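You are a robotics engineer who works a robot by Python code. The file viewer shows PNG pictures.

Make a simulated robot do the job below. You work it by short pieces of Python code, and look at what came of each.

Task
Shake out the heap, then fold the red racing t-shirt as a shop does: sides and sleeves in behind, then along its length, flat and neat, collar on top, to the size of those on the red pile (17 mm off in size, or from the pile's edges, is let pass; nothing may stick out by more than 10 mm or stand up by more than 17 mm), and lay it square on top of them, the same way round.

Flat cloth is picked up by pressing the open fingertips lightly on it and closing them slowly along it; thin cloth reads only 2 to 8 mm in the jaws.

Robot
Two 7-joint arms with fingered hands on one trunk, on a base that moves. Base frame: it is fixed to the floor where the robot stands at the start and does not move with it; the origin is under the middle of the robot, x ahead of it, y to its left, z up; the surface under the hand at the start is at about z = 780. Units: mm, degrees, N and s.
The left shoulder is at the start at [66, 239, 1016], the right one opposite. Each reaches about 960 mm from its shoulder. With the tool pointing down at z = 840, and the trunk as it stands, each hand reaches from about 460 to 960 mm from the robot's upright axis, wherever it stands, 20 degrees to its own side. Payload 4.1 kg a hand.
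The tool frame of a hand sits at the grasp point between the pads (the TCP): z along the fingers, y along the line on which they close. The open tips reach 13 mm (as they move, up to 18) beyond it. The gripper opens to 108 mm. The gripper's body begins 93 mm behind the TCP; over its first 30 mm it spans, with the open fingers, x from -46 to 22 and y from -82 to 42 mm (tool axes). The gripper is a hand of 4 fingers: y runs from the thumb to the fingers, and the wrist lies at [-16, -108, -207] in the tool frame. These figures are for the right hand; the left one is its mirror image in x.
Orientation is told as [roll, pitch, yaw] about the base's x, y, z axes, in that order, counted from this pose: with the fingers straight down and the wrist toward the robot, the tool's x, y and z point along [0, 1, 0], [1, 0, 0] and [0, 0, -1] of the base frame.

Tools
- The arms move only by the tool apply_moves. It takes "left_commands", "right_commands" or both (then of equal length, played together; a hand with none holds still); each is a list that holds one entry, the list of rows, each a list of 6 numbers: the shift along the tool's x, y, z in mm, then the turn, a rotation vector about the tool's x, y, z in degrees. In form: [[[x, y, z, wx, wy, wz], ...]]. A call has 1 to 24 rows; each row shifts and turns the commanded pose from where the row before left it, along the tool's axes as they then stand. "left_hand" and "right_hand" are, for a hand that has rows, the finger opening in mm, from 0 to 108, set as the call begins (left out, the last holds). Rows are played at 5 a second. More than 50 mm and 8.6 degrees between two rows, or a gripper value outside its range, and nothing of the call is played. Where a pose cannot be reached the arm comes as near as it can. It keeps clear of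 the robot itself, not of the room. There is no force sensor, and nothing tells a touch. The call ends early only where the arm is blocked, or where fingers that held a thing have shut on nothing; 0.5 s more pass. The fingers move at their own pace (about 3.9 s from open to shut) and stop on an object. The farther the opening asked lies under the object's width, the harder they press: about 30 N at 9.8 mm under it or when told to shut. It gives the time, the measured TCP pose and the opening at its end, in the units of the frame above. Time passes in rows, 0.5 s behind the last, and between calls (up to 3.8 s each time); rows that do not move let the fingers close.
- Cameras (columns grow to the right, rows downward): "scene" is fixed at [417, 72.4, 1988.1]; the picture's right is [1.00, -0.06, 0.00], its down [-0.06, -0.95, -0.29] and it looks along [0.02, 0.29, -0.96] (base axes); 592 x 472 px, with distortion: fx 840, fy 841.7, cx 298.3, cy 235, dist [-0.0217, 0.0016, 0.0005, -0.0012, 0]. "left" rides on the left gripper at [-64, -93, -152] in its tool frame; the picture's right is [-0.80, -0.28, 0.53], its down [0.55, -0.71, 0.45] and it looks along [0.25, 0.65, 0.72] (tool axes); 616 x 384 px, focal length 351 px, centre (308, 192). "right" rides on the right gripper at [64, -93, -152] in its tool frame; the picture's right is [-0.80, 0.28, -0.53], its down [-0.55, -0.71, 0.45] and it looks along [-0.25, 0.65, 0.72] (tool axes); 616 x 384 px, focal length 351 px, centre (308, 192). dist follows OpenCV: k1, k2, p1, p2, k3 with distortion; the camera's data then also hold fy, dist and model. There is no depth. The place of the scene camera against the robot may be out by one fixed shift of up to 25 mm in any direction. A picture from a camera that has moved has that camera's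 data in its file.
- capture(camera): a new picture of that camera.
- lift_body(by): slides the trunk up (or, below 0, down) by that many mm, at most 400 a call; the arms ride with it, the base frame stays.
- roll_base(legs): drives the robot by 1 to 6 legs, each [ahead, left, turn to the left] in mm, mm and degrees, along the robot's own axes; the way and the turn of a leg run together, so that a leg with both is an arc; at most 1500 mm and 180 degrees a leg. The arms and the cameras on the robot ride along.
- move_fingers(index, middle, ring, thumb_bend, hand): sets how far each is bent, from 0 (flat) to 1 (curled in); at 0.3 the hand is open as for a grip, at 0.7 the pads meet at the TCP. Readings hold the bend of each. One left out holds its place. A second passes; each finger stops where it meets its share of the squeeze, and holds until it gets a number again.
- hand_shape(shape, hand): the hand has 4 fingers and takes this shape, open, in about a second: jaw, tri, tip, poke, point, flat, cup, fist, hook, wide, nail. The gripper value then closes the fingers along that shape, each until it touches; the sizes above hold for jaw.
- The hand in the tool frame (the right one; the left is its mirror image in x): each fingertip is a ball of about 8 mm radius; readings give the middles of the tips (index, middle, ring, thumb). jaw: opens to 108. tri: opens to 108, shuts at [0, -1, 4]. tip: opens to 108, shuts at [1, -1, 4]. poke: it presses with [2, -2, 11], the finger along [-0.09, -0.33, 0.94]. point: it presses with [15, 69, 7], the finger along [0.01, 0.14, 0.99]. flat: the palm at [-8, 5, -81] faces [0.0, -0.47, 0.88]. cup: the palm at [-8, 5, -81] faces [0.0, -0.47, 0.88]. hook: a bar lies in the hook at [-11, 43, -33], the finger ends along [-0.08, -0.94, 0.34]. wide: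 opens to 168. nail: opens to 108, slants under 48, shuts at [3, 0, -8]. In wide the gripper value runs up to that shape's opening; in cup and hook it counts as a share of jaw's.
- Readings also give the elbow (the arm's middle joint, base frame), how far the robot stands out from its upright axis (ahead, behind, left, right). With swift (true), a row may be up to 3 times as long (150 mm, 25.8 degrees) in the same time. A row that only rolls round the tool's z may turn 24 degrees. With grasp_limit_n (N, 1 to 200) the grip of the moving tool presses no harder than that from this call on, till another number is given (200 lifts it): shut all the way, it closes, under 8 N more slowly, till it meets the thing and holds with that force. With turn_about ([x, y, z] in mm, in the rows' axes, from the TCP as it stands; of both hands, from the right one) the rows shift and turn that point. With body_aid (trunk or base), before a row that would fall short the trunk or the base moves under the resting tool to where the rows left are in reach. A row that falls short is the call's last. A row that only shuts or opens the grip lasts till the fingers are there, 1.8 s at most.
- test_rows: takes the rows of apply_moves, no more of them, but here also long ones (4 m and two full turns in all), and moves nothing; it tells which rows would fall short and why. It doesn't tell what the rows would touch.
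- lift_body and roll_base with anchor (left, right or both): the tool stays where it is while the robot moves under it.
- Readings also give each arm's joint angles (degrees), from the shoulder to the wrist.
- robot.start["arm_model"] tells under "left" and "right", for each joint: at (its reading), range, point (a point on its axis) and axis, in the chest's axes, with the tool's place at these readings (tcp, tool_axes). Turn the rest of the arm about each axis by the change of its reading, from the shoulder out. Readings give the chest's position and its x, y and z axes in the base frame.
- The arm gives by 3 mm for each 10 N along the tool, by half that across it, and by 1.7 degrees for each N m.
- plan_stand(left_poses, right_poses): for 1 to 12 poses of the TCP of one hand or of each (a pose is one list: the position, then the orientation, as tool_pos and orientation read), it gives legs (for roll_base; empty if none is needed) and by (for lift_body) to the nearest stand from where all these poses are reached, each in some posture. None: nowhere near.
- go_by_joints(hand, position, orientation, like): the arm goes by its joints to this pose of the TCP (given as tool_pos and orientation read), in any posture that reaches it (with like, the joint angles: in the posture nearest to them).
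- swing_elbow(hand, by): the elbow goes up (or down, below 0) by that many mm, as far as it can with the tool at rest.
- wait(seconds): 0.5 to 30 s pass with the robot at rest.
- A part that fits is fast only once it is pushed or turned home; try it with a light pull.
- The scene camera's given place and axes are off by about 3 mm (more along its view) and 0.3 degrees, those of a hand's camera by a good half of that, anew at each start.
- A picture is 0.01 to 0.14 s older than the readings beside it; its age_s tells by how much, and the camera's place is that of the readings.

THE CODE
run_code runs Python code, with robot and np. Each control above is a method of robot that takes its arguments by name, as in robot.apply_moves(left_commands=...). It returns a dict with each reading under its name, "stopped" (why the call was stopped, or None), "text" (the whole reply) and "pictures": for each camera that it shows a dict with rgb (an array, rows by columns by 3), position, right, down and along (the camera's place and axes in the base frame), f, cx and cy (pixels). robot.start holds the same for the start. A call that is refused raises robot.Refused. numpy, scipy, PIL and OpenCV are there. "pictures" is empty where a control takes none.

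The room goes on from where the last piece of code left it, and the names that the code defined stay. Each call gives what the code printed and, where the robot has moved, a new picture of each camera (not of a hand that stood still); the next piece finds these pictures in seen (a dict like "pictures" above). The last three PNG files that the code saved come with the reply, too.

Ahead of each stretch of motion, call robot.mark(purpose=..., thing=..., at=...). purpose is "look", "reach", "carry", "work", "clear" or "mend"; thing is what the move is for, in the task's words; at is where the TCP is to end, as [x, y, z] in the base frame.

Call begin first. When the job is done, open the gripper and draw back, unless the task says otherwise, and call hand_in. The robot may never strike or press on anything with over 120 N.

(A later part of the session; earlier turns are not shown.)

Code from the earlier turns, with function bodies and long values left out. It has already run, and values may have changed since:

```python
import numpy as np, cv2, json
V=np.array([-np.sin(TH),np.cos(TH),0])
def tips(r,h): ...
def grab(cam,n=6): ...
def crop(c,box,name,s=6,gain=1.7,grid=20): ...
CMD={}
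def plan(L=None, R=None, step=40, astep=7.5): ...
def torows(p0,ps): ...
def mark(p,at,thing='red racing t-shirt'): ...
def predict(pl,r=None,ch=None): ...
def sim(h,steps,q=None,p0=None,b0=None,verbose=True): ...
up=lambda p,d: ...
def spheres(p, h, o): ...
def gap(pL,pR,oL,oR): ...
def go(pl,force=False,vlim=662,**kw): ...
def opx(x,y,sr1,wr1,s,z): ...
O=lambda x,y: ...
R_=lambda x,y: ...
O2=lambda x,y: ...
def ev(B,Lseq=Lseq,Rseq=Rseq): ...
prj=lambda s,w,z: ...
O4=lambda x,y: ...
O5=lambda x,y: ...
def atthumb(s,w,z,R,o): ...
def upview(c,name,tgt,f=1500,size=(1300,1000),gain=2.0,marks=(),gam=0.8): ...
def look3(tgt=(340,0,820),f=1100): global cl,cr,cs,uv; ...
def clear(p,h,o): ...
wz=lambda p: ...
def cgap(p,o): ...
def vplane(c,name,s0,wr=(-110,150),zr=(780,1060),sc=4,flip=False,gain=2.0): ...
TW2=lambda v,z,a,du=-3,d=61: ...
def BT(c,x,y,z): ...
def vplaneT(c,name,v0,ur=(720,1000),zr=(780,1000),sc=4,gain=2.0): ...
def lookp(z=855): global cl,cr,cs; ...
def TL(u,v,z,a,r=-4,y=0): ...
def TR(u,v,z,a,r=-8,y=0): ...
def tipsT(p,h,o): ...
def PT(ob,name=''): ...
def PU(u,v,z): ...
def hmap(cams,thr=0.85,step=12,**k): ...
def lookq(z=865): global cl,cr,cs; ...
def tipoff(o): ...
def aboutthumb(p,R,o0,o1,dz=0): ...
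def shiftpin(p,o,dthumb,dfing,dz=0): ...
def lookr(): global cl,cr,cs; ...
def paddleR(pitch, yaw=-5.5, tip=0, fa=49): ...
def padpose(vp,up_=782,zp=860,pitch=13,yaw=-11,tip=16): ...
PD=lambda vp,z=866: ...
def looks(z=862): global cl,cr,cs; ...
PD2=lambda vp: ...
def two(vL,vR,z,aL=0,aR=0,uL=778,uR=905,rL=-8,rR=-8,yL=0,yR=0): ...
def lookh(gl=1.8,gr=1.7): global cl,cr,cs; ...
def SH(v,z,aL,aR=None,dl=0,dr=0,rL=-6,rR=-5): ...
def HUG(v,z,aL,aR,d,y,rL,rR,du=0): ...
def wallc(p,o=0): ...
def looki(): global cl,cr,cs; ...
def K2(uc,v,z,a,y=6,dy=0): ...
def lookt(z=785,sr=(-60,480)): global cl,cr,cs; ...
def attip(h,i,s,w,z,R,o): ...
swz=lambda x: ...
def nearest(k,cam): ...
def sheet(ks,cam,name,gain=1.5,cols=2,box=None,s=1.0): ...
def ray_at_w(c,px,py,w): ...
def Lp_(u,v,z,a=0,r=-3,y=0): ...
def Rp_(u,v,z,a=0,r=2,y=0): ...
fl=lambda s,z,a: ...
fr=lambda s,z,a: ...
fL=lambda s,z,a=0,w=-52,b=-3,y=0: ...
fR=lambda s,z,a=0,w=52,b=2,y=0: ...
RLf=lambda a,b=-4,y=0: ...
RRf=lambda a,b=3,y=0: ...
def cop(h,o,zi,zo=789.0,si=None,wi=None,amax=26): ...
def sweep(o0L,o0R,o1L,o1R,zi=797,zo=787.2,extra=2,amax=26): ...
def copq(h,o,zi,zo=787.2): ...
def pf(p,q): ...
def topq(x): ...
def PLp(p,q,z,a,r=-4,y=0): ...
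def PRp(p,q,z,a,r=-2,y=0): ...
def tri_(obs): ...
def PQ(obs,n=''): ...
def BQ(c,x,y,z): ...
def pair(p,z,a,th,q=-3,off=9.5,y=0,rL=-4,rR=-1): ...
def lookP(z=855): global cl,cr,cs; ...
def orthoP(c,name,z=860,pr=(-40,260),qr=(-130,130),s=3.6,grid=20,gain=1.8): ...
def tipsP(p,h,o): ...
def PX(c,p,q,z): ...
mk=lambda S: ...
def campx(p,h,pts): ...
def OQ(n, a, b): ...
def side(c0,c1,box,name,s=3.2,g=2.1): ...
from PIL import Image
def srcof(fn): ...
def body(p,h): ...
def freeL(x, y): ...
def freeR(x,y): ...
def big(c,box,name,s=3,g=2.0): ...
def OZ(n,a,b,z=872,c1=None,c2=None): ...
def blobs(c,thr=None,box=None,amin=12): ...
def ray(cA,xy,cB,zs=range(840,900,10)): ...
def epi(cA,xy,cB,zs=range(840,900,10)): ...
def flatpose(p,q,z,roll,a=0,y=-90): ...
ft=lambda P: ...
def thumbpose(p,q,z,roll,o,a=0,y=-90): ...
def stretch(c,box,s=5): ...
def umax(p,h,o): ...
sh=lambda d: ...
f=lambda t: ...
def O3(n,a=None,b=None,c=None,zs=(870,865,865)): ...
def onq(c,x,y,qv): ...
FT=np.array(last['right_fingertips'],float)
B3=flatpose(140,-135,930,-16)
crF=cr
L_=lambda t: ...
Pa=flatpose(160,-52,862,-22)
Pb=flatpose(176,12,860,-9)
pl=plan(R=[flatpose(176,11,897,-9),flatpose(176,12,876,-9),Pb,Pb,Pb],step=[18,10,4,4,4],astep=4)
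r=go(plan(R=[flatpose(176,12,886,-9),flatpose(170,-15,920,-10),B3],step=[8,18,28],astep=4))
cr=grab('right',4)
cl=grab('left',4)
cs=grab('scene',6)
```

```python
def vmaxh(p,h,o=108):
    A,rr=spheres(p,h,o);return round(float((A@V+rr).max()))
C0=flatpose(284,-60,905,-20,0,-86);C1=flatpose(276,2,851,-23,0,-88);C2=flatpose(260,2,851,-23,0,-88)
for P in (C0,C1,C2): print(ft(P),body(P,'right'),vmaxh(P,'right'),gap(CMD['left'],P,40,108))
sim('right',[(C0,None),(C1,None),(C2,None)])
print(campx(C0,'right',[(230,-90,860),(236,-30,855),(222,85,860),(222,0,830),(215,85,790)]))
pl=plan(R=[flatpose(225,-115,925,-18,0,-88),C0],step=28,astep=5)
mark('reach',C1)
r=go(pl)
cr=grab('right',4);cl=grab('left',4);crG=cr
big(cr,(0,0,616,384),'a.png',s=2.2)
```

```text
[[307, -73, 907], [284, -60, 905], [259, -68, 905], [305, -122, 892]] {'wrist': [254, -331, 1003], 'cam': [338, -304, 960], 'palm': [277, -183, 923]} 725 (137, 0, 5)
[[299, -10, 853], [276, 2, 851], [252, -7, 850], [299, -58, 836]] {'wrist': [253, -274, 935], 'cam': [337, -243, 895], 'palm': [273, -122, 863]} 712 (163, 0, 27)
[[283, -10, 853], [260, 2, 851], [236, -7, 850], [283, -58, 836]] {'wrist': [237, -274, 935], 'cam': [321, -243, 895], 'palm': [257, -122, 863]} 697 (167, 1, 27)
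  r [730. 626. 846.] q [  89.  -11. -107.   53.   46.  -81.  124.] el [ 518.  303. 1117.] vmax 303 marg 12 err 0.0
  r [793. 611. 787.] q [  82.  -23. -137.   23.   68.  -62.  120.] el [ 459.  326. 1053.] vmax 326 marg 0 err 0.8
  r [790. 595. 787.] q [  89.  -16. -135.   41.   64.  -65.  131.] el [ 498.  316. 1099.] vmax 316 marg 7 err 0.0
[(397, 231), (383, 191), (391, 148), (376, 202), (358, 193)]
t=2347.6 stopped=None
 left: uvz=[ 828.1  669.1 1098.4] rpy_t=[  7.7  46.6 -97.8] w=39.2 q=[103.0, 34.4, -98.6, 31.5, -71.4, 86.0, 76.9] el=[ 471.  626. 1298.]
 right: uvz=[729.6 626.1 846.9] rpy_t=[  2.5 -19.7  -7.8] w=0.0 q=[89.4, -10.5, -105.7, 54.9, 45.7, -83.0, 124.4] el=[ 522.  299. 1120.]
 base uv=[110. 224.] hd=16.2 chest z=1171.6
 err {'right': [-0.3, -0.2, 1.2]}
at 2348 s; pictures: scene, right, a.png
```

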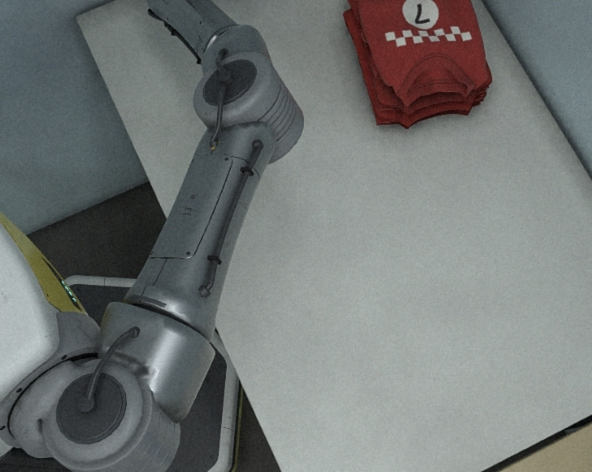

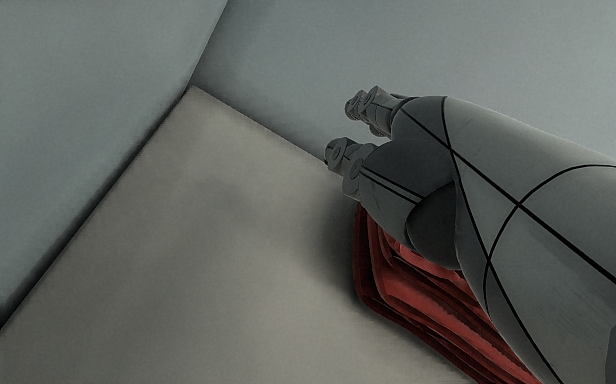

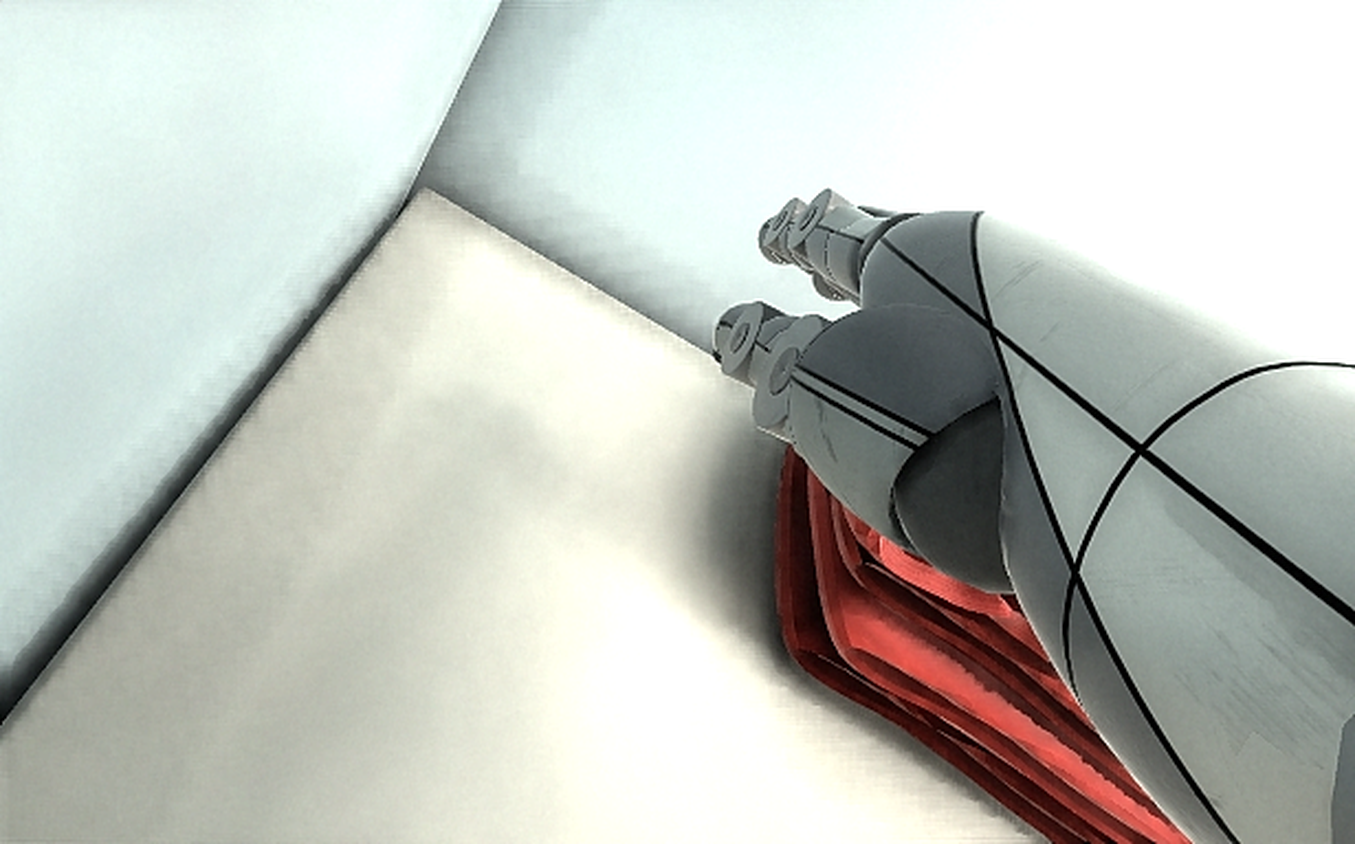

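```python
crop(cr,(340,190,440,310),'a.png',s=9,gain=2.6,grid=10)
for n,z,ps_ in (('bottom',789,((354,230),(353,260),(355,285))),('mid',809,((367,220),(370,255),(375,285))),('top',829,((378,228),(380,245),(385,258)))): print(n,[BQ(cr,*xy,z) for xy in ps_])
orthoP(cl,'b.png',z=852,gain=2.6)
```

```text
bottom [[215.1, 3.7], [214.3, -44.6], [210.9, -75.1]]
mid [[214.0, 0.4], [210.7, -53.2], [205.9, -87.4]]
top [[218.0, -40.2], [216.7, -64.0], [212.1, -77.1]]
at 2348 s; pictures: a.png, b.png
```

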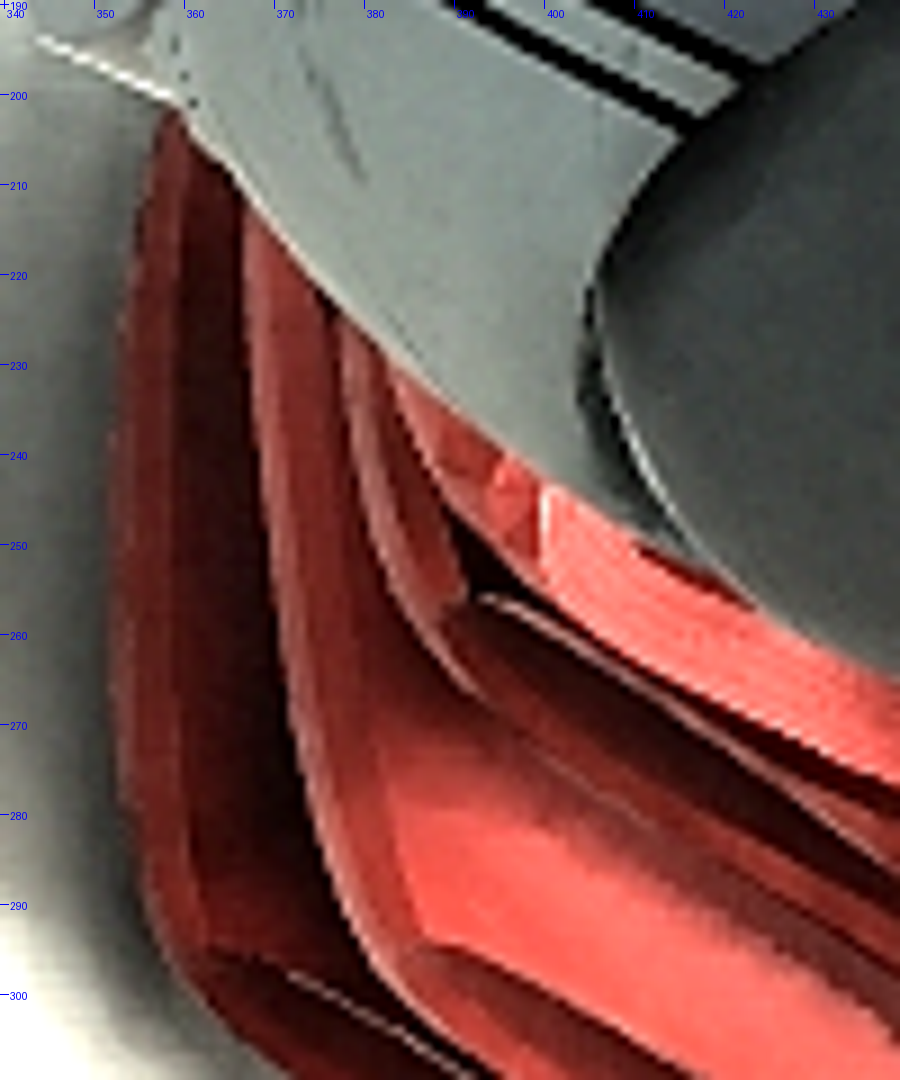

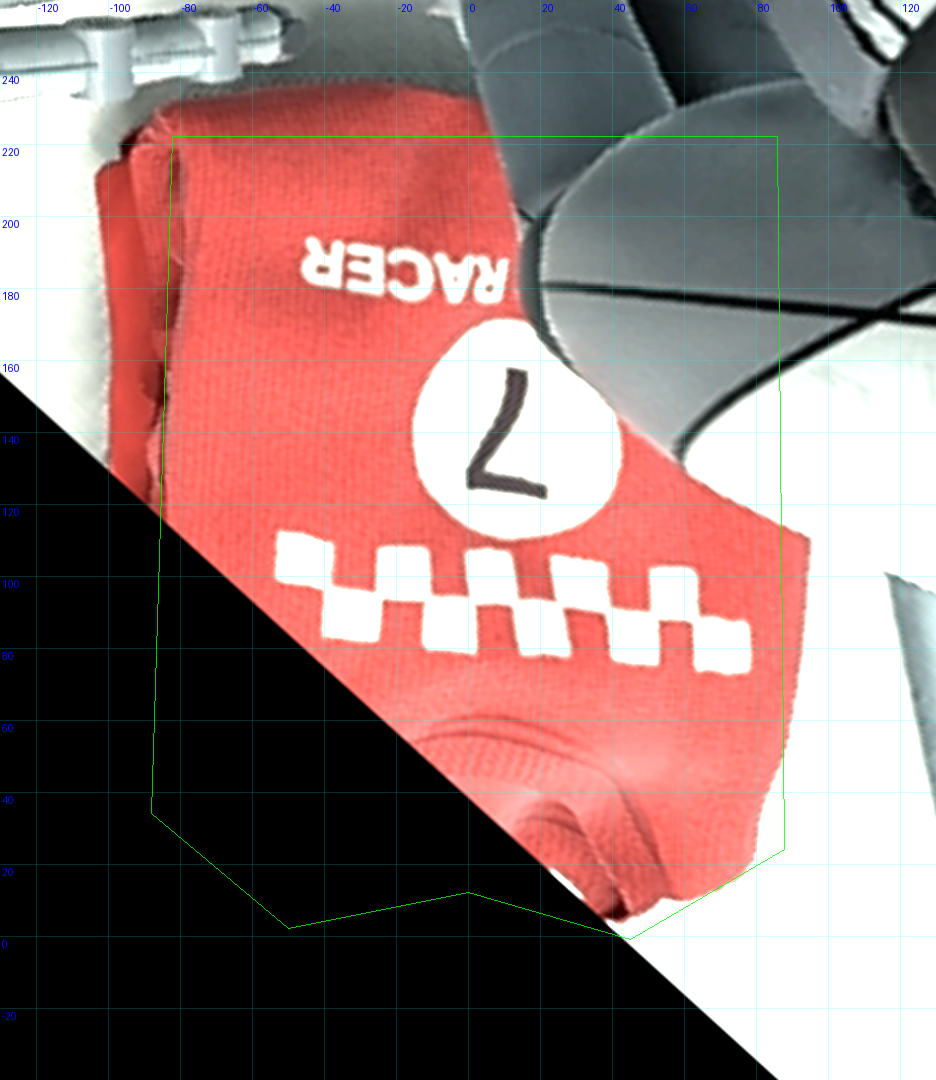

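```python
C1=flatpose(272,0,852,-23,0,-88);C2=flatpose(252,2,852,-23,0,-88)
print(ft(C1),ft(C2))
pl=plan(R=[flatpose(275,-15,880,-22,0,-88),C1,C2],step=[16,8,3],astep=4);predict(pl)
mark('work',C2)
cl0=cl;cs0=grab('scene',6)
r=go(pl)
print([topq(x) for x in tips(r,'right')])
cr=grab('right',4);cl=grab('left',4);cs=grab('scene',6)
side(cl0,cl,(130,0,350,170),'b.png',s=3.4,g=2.4);side(cs0,cs,(340,0,510,140),'c.png',s=4.2,g=1.7)
```

```text
[[295, -12, 854], [272, 0, 852], [248, -9, 851], [295, -60, 837]] [[275, -10, 854], [252, 2, 852], [228, -7, 851], [275, -58, 837]]
right q [  82.  -11. -114.   44.   42.  -74.  126.] elbow [ 521.  286. 1071.] vmax 313.0 zmin 1049.0 err 0.0
NOT PLAYED: right hand would fall short: row 5, 6, 7, 8, 9 (row 5: the arm would meet the robot's body; short by 7.0 mm and 0.0 degrees; another posture of the arm reaches the last pose; with body_aid the robot looks for a place from which the rows are in reach)
right fingertips at the last pose, as now bent (base frame): [[593.0, 866.0, 854.0], [609.0, 846.0, 852.0], [605.0, 821.0, 852.0], [545.0, 858.0, 838.0]]
Traceback (most recent call last):
  File "code836", line 6, in <module>
    r=go(pl)
  File "code428", line 6, in go
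    print('NOT PLAYED:',t['text']);raise RuntimeError('short')
                                   ^^^^^^^^^^^^^^^^^^^^^^^^^^^
RuntimeError: short
at 2348 s; pictures: scene
```

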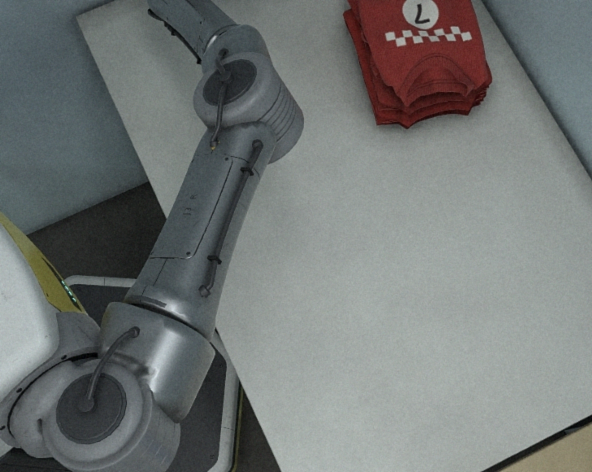

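```python
def ringpose(p,q,z,roll,a=0,y=-90):
    P=PRp(p,q,z,a,roll,y);return (P[0]-P[1]@FT[2],P[1])
for roll,a,y,qq in ((-18,0,-84,-9),(-20,0,-80,-9),(-20,-8,-86,-9),(-20,-15,-88,-9),(-20,-15,-88,15),(-20,-25,-88,20),(-18,-25,-88,40)):
    C1=ringpose(248,qq,852,roll,a,y);C2=ringpose(228,qq,852,roll,a,y)
    pl=plan(R=[up(C1,28),C1,C2],step=[20,14,10],astep=6)
    t=robot.test_rows(right_commands=[torows(CMD['right'],pl['right'])])['text'].split('\n')[0][:110]
    mcp=[round(v) for v in topq(C2[0]+C2[1]@np.array([-34,30,-90.]))]
    print((roll,a,y,qq),ft(C2),'ring mcp',mcp,t)
```

```text
(-18, 0, -84, -9) [[276, -15, 854], [253, -1, 852], [228, -9, 852], [272, -64, 841]] ring mcp [218, -100, 889] every row is in reach
(-20, 0, -80, -9) [[275, -18, 852], [254, -3, 851], [228, -9, 852], [268, -66, 838]] ring mcp [213, -100, 886] every row is in reach
(-20, -8, -86, -9) [[275, -14, 861], [253, -1, 855], [228, -9, 852], [273, -64, 847]] ring mcp [214, -100, 887] every row is in reach
(-20, -15, -88, -9) [[274, -14, 867], [252, -1, 858], [228, -9, 852], [274, -63, 855]] ring mcp [210, -99, 888] every row is in reach
(-20, -15, -88, 15) [[274, 10, 867], [252, 23, 858], [228, 15, 852], [274, -39, 855]] ring mcp [210, -75, 888] every row is in reach
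(-20, -25, -88, 20) [[270, 15, 874], [251, 28, 862], [228, 20, 852], [271, -35, 864]] ring mcp [202, -68, 887] every row is in reach
(-18, -25, -88, 40) [[270, 35, 874], [251, 48, 862], [228, 40, 852], [271, -15, 865]] ring mcp [201, -47, 890] every row is in reach
at 2348 s; pictures: scene
```

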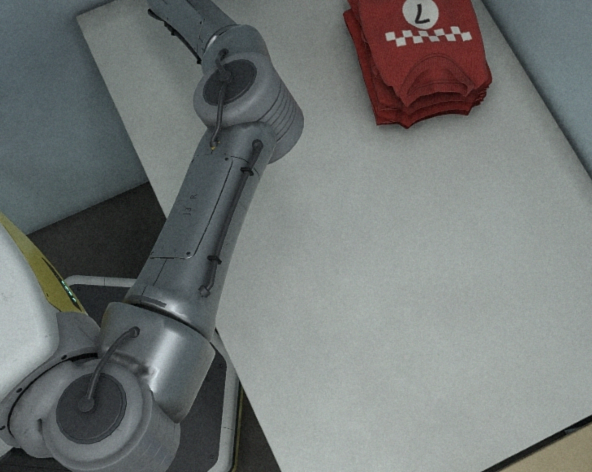

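```python
ok=None
for roll,a,y,qq in ((-23,-10,-93,0),(-22,-12,-92,0),(-22,-14,-91,0),(-20,-15,-88,0)):
    C1=ringpose(249,qq,851.5,roll,a,y);C2=ringpose(229,qq,851.5,roll,a,y)
    pl=plan(R=[up(C1,28),C1,C2],step=[20,14,10],astep=6)
    t=robot.test_rows(right_commands=[torows(CMD['right'],pl['right'])])['text'].split('\n')[0][:110]
    if 'every row' in t: ok=(roll,a,y,qq);break
print(ok,ft(C2),[round(v) for v in topq(C2[0]+C2[1]@np.array([-34,30,-90.]))])
pl=plan(R=[up(C1,28),C1,C2],step=[16,8,3],astep=4);predict(pl)
mark('work',C2)
cl0=cl;cs0=grab('scene',6)
r=go(pl)
print([topq(x) for x in tips(r,'right')])
cr=grab('right',4);cl=grab('left',4);cs=grab('scene',6)
side(cl0,cl,(130,0,350,170),'b.png',s=3.4,g=2.4);side(cs0,cs,(340,0,510,140),'c.png',s=4.2,g=1.7)
```

```text
(-22, -12, -92, 0) [[275, -1, 865], [252, 10, 857], [229, 0, 852], [279, -50, 852]] [219, -92, 886]
right q [  82.   -6. -109.   50.   37.  -71.  138.] elbow [ 546.  264. 1081.] vmax 297.0 zmin 1070.0 err 0.0
t=2351.1 stopped=None
 left: uvz=[ 828.1  668.9 1098.5] rpy_t=[  7.7  46.6 -97.8] w=39.2 q=[103.0, 34.5, -98.6, 31.5, -71.4, 86.0, 76.9] el=[ 471.  626. 1298.]
 right: uvz=[796.  600.9 805.6] rpy_t=[ 17.2 -18.6 -16. ] w=0.0 q=[82.1, -4.9, -107.9, 52.6, 35.3, -72.6, 137.8] el=[ 548.  259. 1084.]
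 base uv=[110. 224.] hd=16.2 chest z=1171.0
 err {'right': [-0.2, -0.8, 1.5]}
[[273.3, -2.0, 865.9], [252.4, 10.5, 858.1], [227.9, -0.3, 853.2], [278.0, -51.1, 853.2]]
at 2355 s; pictures: scene, right, b.png, c.png
```

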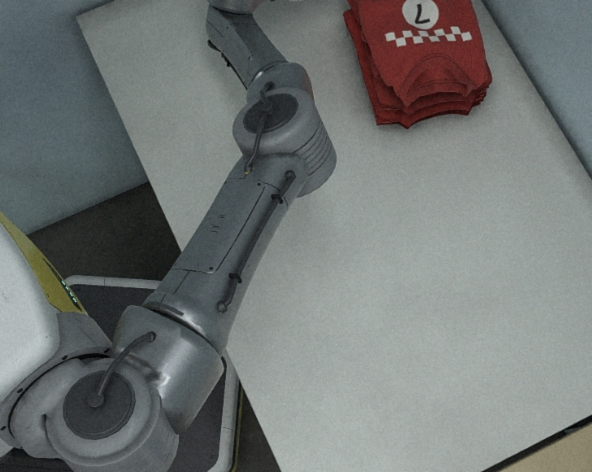

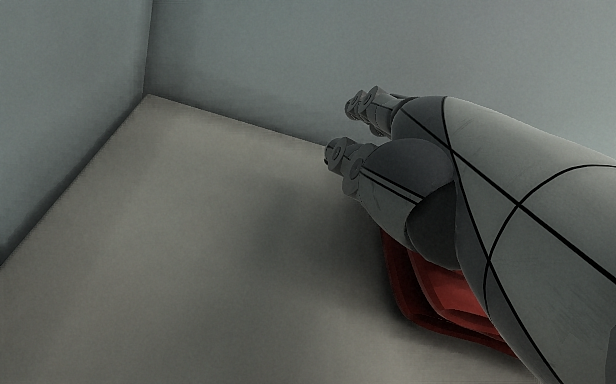

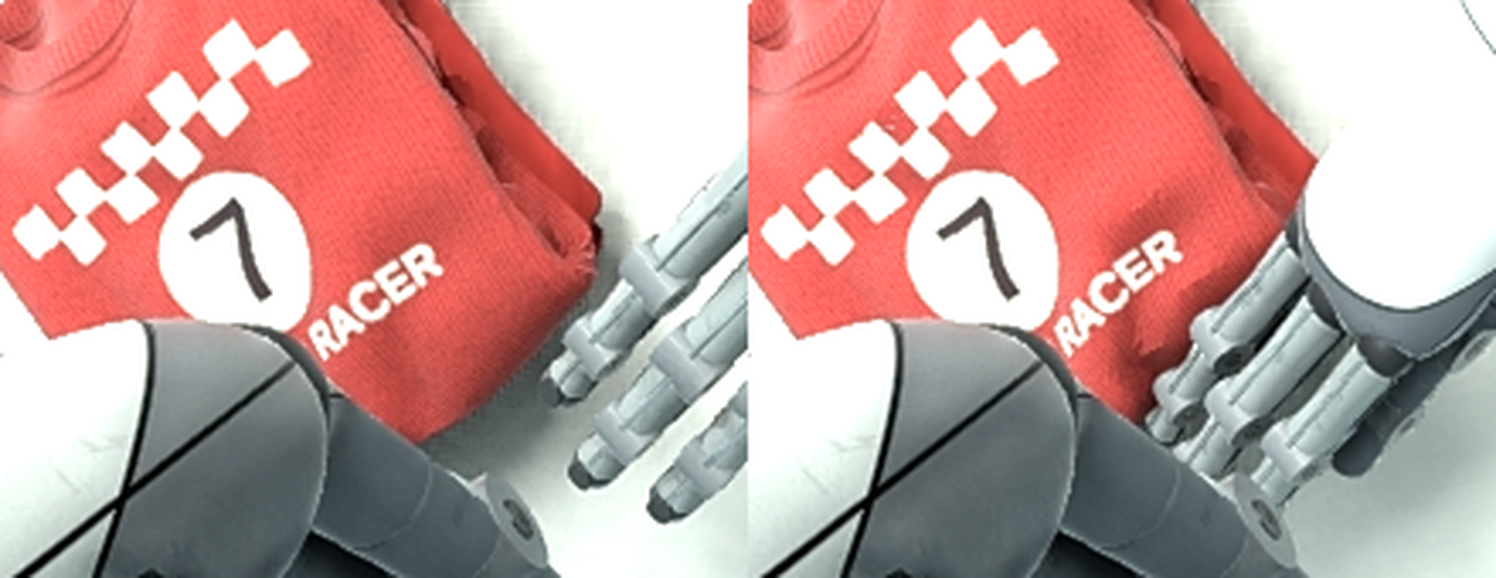

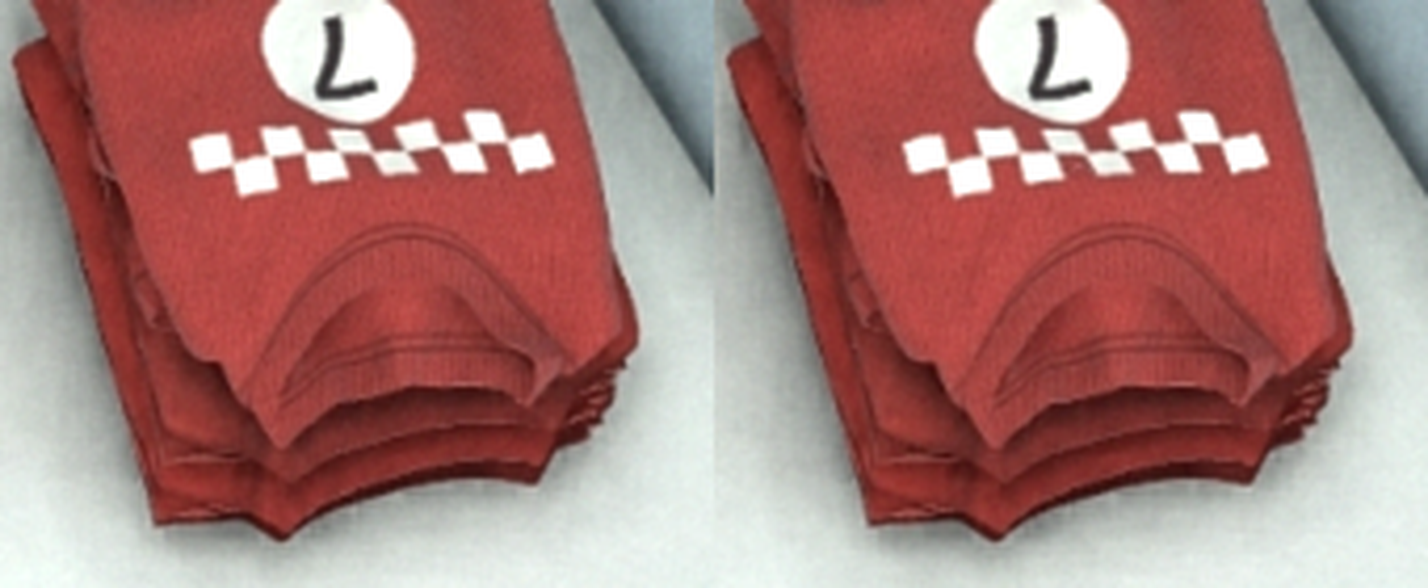

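```python
C3=ringpose(224,0,851.5,-22,-12,-92)
r=go(plan(R=[C3,C3,C3],step=2.5),quiet=True)
Cv=ringpose(262,10,880,-22,-16,-92)
mark('clear',Cv)
r=go(plan(R=[ringpose(248,0,853,-22,-12,-92),Cv],step=[6,12],astep=4))
cr=grab('right',4);cl=grab('left',4);cs=grab('scene',6)
side(cl0,cl,(130,0,350,170),'a.png',s=3.4,g=2.4);orthoP(cl,'b.png',z=852,gain=2.6)
```

```text
t=2358.7 stopped=None
 left: uvz=[ 828.1  669.  1098.5] rpy_t=[  7.7  46.6 -97.8] w=39.2 q=[103.0, 34.4, -98.6, 31.5, -71.4, 86.0, 76.9] el=[ 471.  626. 1298.]
 right: uvz=[811.1 633.6 839.1] rpy_t=[ 20.9 -17.6 -16.6] w=0.0 q=[83.6, -8.4, -105.0, 43.8, 36.5, -67.7, 134.6] el=[ 532.  279. 1090.]
 base uv=[110. 224.] hd=16.2 chest z=1171.0
 err {'right': [-0.3, -0.6, 2.0]}
at 2359 s; pictures: scene, right, a.png, b.png
```

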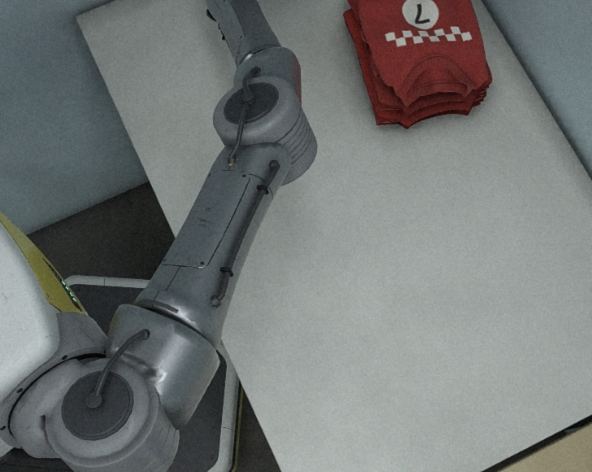

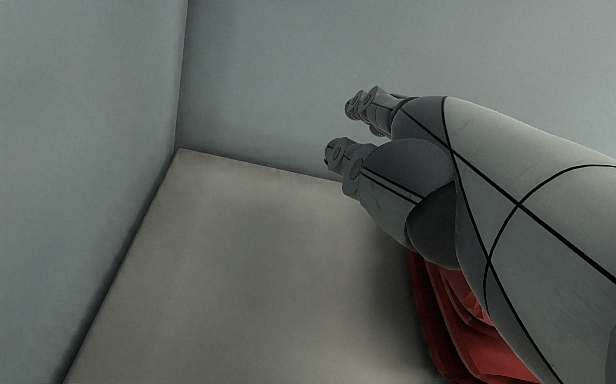

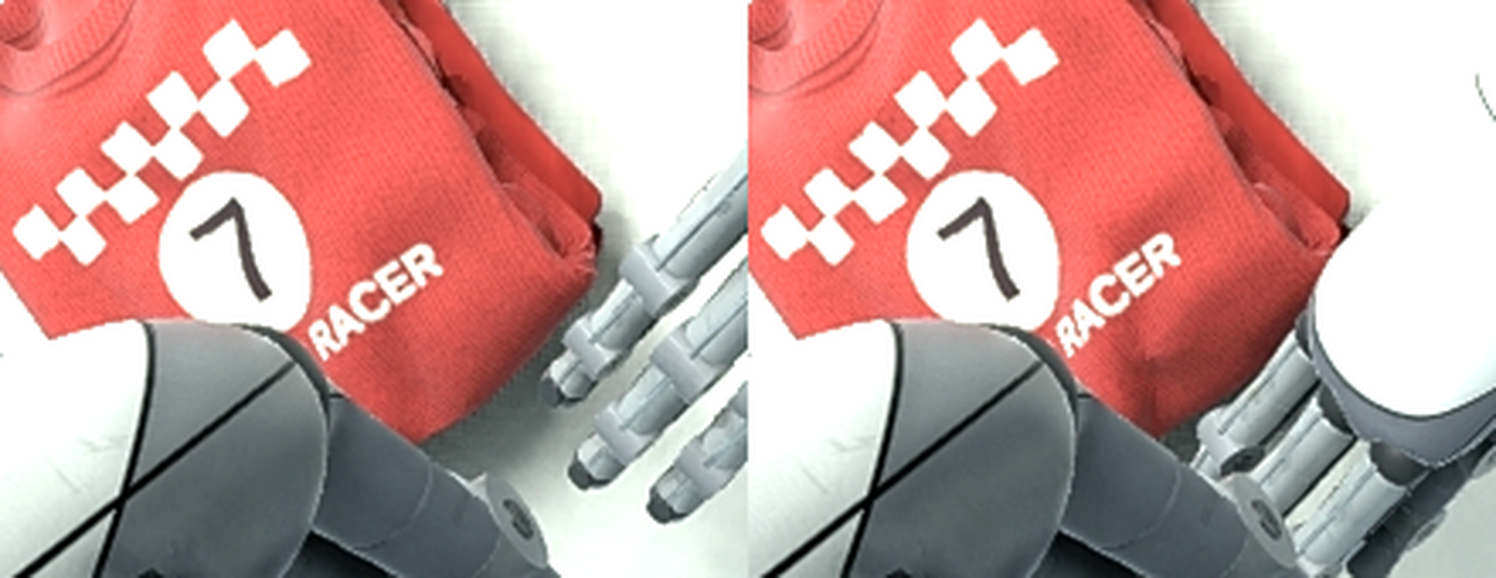

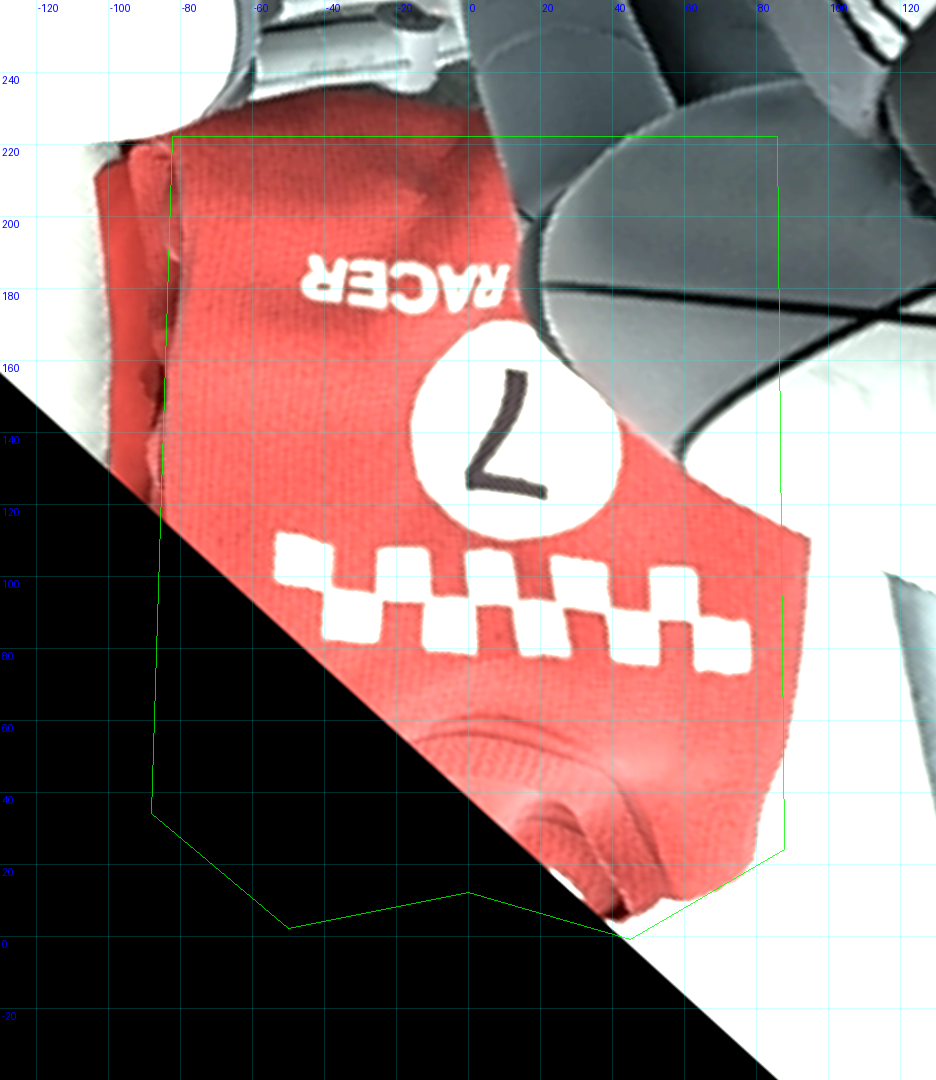

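```python
Pc=flatpose(92,8,859,-10);Pd=flatpose(84,8,859,-10)
print(ft(Pc))
pl=plan(R=[ringpose(245,10,915,-18,-10,-92),flatpose(150,8,918,-12),flatpose(94,8,895,-10),flatpose(92,8,874,-10),Pc],step=[18,30,26,10,4],astep=5);predict(pl)
mark('reach',Pc)
r=go(pl,quiet=True);print([topq(x) for x in tips(r,'right')],r['right_fingertips'])
cr0=grab('right',4);cl1=grab('left',4);cs1=grab('scene',6)
mark('work',Pd)
r=go(plan(R=[Pd],step=2))
print([topq(x) for x in tips(r,'right')],r['right_fingertips'])
cr=grab('right',4);cl=grab('left',4);cs=grab('scene',6)
side(cl1,cl,(130,0,350,150),'b.png',s=3.4,g=2.4);side(cs1,cs,(340,0,510,140),'c.png',s=4.2,g=1.7);side(cr0,cr,(120,0,420,280),'a.png',s=2.5,g=2.0)
```

```text
[[116, -3, 863], [92, 8, 859], [68, -2, 861], [117, -53, 857]]
right q [  83.   20. -103.   94.   41.  -88.  133.] elbow [ 633.  123. 1136.] vmax 278.0 zmin 1097.0 err 0.0
[[114.9, -4.3, 866.1], [90.9, 7.1, 861.9], [66.9, -2.3, 864.3], [116.6, -53.7, 862.5]] [[13.3, 104.0, -26.4], [-10.9, 114.7, -21.1], [-34.8, 106.0, -26.0], [14.7, 54.7, -31.4]]
t=2364.3 stopped=None
 left: uvz=[ 827.9  668.9 1098.6] rpy_t=[  7.7  46.7 -97.8] w=39.2 q=[103.0, 34.4, -98.5, 31.3, -71.4, 86.1, 76.7] el=[ 471.  626. 1297.]
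 right: uvz=[750.9 424.8 821.7] rpy_t=[  2.  -10.1 -11.1] w=103.7 q=[83.2, 22.0, -102.8, 97.2, 40.1, -89.0, 133.6] el=[ 633.  113. 1139.]
 base uv=[111. 224.] hd=16.2 chest z=1170.4
 err {'right': [-0.7, 0.1, 3.7]}
[[107.4, -4.4, 867.1], [84.3, 8.0, 862.1], [60.3, -1.8, 864.7], [108.5, -54.7, 860.6]] [[12.4, 103.8, -27.2], [-11.0, 115.2, -20.9], [-34.8, 106.0, -26.0], [13.4, 53.2, -29.6]]
at 2365 s; pictures: scene, right, b.png, c.png, a.png
```

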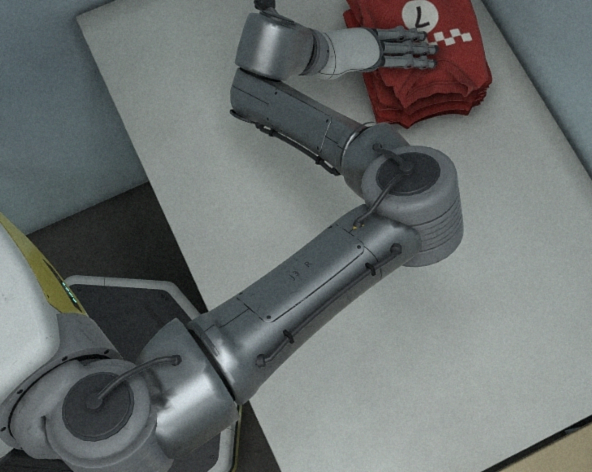

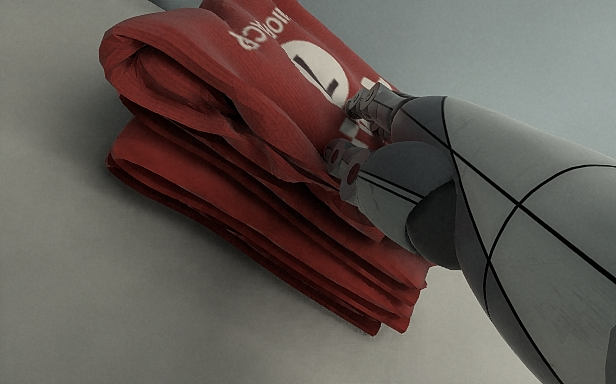

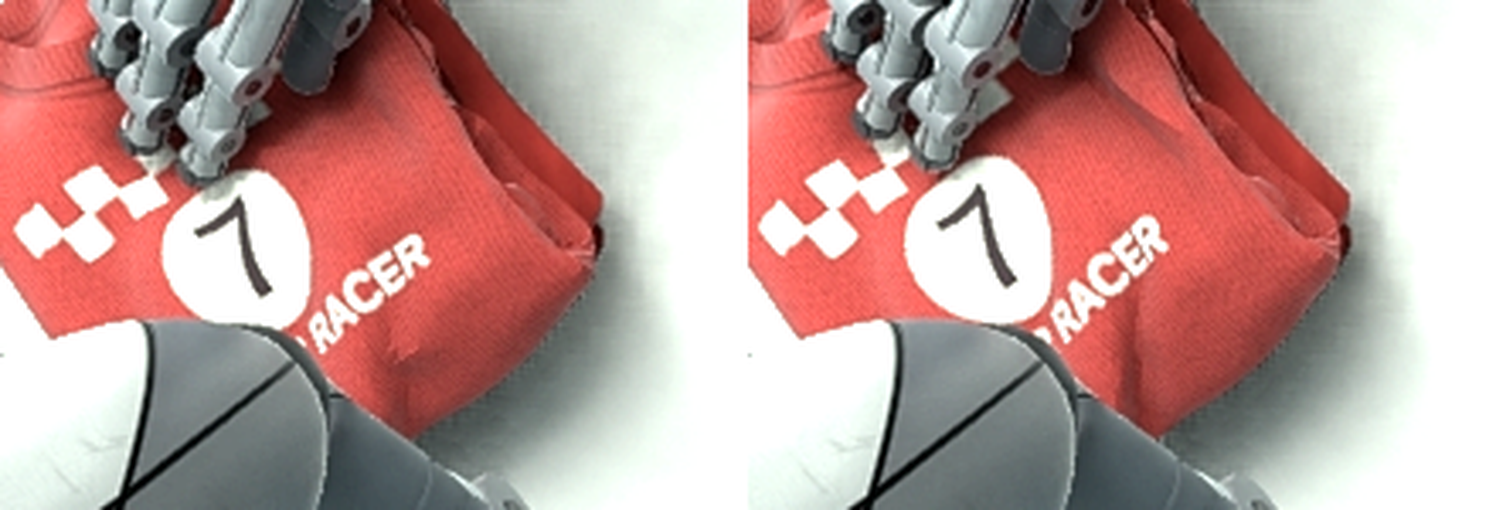

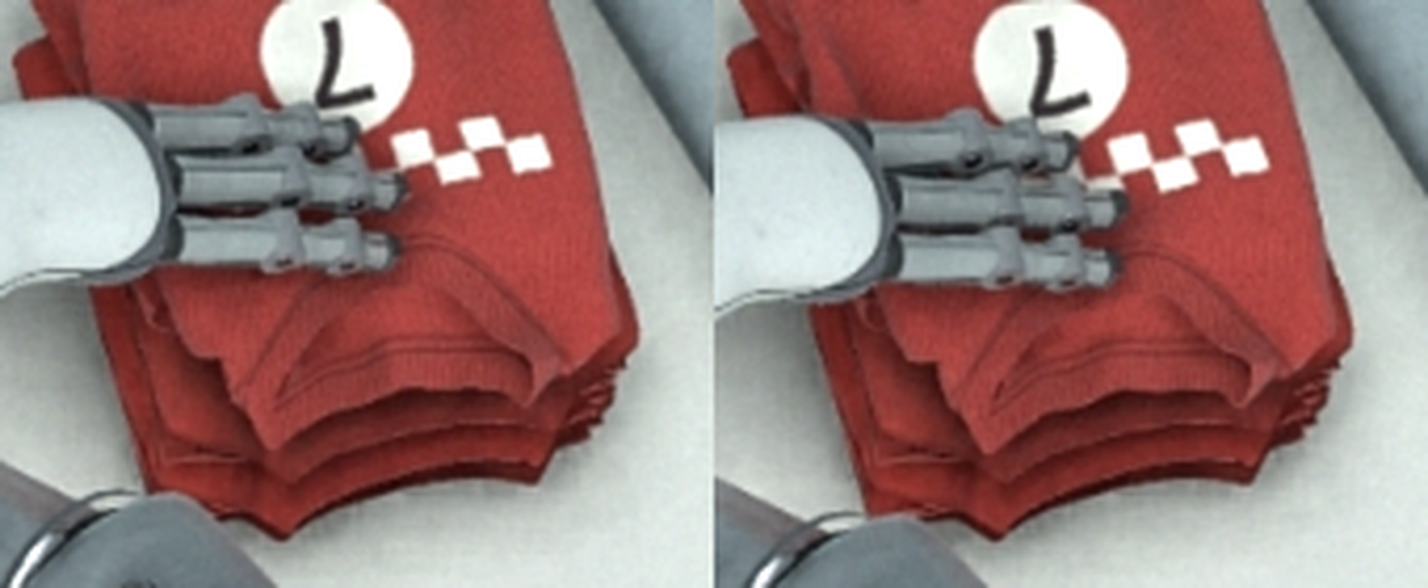

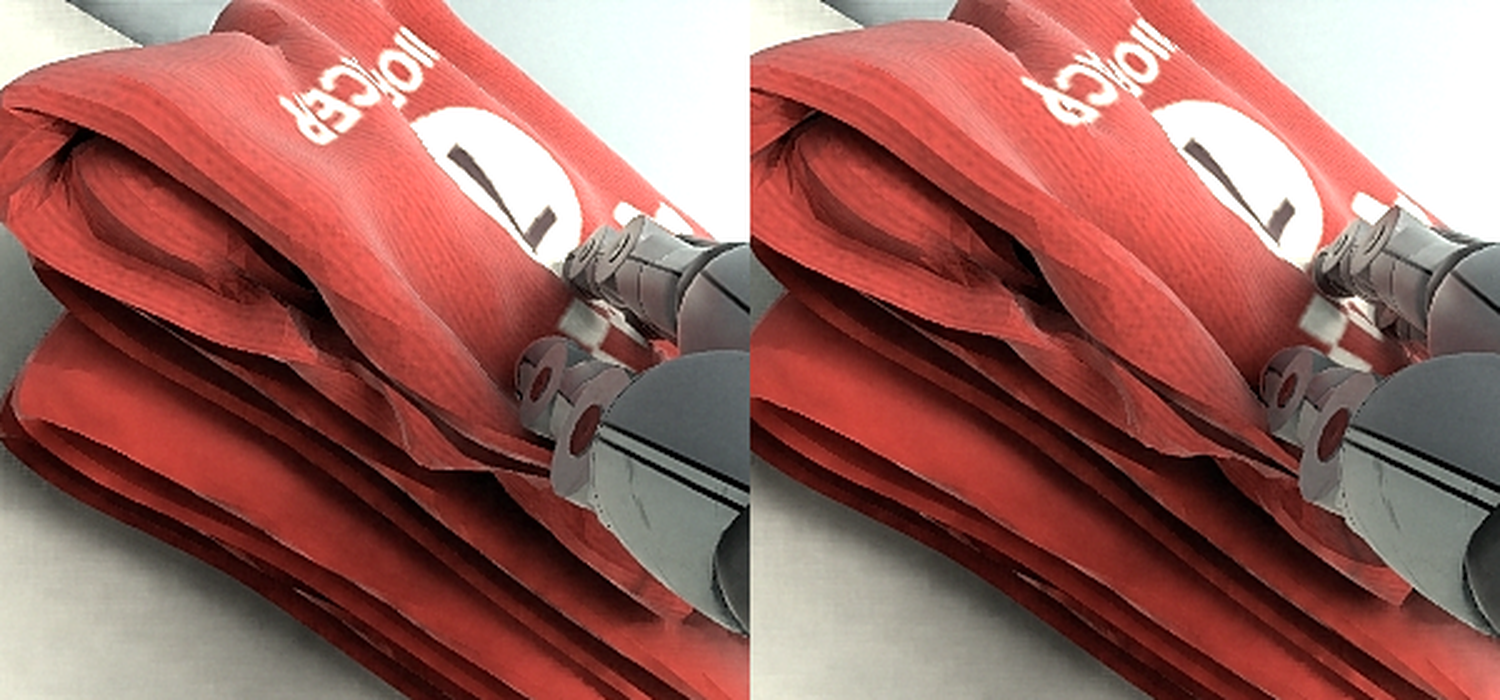

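```python
for n in ['flatpose','plan','go','orthoP','grab','mark','side','BQ','PQ','f']:
    try:
        print(srcof(n) if isinstance(srcof(n),str) else '')
    except Exception as e:
        print(n,'ERR',e)
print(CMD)
```

```text
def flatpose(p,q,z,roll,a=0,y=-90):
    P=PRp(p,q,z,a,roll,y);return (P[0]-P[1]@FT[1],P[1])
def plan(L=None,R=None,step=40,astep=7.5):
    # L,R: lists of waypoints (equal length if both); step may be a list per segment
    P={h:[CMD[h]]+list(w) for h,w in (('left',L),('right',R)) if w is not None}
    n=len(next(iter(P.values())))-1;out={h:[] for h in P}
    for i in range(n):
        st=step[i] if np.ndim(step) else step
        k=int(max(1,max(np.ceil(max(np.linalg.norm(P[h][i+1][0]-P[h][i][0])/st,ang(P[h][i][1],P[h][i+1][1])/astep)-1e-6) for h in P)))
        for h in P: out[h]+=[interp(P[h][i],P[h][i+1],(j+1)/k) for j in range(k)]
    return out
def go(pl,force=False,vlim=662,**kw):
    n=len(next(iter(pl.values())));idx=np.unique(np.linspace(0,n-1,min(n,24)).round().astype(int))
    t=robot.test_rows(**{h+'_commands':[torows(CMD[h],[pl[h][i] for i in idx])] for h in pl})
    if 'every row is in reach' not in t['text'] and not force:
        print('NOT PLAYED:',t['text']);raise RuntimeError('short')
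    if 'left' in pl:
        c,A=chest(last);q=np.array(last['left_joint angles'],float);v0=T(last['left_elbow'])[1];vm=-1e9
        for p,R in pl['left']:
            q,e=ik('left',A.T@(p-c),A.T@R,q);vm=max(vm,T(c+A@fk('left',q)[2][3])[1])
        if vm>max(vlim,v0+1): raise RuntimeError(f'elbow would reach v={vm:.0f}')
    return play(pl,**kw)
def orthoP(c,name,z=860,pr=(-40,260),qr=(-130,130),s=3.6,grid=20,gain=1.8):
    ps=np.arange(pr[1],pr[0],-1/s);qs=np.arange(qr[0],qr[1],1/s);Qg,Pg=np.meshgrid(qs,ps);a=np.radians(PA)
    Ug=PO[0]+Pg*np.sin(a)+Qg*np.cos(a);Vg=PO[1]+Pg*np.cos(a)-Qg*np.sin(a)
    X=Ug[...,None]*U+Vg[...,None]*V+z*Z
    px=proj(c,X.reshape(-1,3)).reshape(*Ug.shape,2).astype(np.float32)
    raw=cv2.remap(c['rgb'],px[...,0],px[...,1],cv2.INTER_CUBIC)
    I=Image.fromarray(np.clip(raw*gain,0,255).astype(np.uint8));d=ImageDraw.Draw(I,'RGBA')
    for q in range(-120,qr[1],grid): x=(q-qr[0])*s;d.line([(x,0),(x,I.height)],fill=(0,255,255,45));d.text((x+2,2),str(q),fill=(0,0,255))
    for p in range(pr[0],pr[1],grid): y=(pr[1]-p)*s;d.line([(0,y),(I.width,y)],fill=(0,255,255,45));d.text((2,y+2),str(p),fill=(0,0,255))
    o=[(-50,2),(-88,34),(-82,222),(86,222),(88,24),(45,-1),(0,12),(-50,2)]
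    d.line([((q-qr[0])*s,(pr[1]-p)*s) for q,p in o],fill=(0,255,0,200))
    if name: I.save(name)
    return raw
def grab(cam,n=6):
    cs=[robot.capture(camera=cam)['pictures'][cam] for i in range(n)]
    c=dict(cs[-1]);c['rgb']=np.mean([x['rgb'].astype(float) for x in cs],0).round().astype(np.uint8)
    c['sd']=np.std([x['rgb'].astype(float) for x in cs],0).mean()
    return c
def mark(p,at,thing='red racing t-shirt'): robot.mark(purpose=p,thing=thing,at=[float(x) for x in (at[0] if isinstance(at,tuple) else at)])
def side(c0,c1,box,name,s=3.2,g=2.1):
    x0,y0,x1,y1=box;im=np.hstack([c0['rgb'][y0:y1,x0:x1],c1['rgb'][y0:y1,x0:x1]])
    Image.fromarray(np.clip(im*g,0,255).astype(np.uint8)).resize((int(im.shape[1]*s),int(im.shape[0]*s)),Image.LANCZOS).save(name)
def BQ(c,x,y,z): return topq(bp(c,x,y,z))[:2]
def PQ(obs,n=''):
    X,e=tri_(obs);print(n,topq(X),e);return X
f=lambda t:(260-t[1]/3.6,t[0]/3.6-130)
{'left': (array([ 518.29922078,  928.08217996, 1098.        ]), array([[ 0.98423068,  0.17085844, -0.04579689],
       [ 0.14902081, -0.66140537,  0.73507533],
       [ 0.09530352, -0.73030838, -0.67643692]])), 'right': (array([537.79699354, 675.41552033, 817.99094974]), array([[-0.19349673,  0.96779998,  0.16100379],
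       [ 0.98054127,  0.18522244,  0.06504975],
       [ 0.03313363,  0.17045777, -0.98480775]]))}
at 2365 s; pictures: none, as the robot has not moved
```

```python
cl=grab('left');cs=grab('scene');cr=grab('right')
orthoP(cl,'a.png',z=852)
orthoP(cs,'b.png',z=866)
Image.fromarray(np.clip(cl['rgb']*1.6,0,255).astype(np.uint8)).resize((1232,768),Image.LANCZOS).save('c.png')
```

```text
at 2365 s; pictures: a.png, b.png, c.png
```

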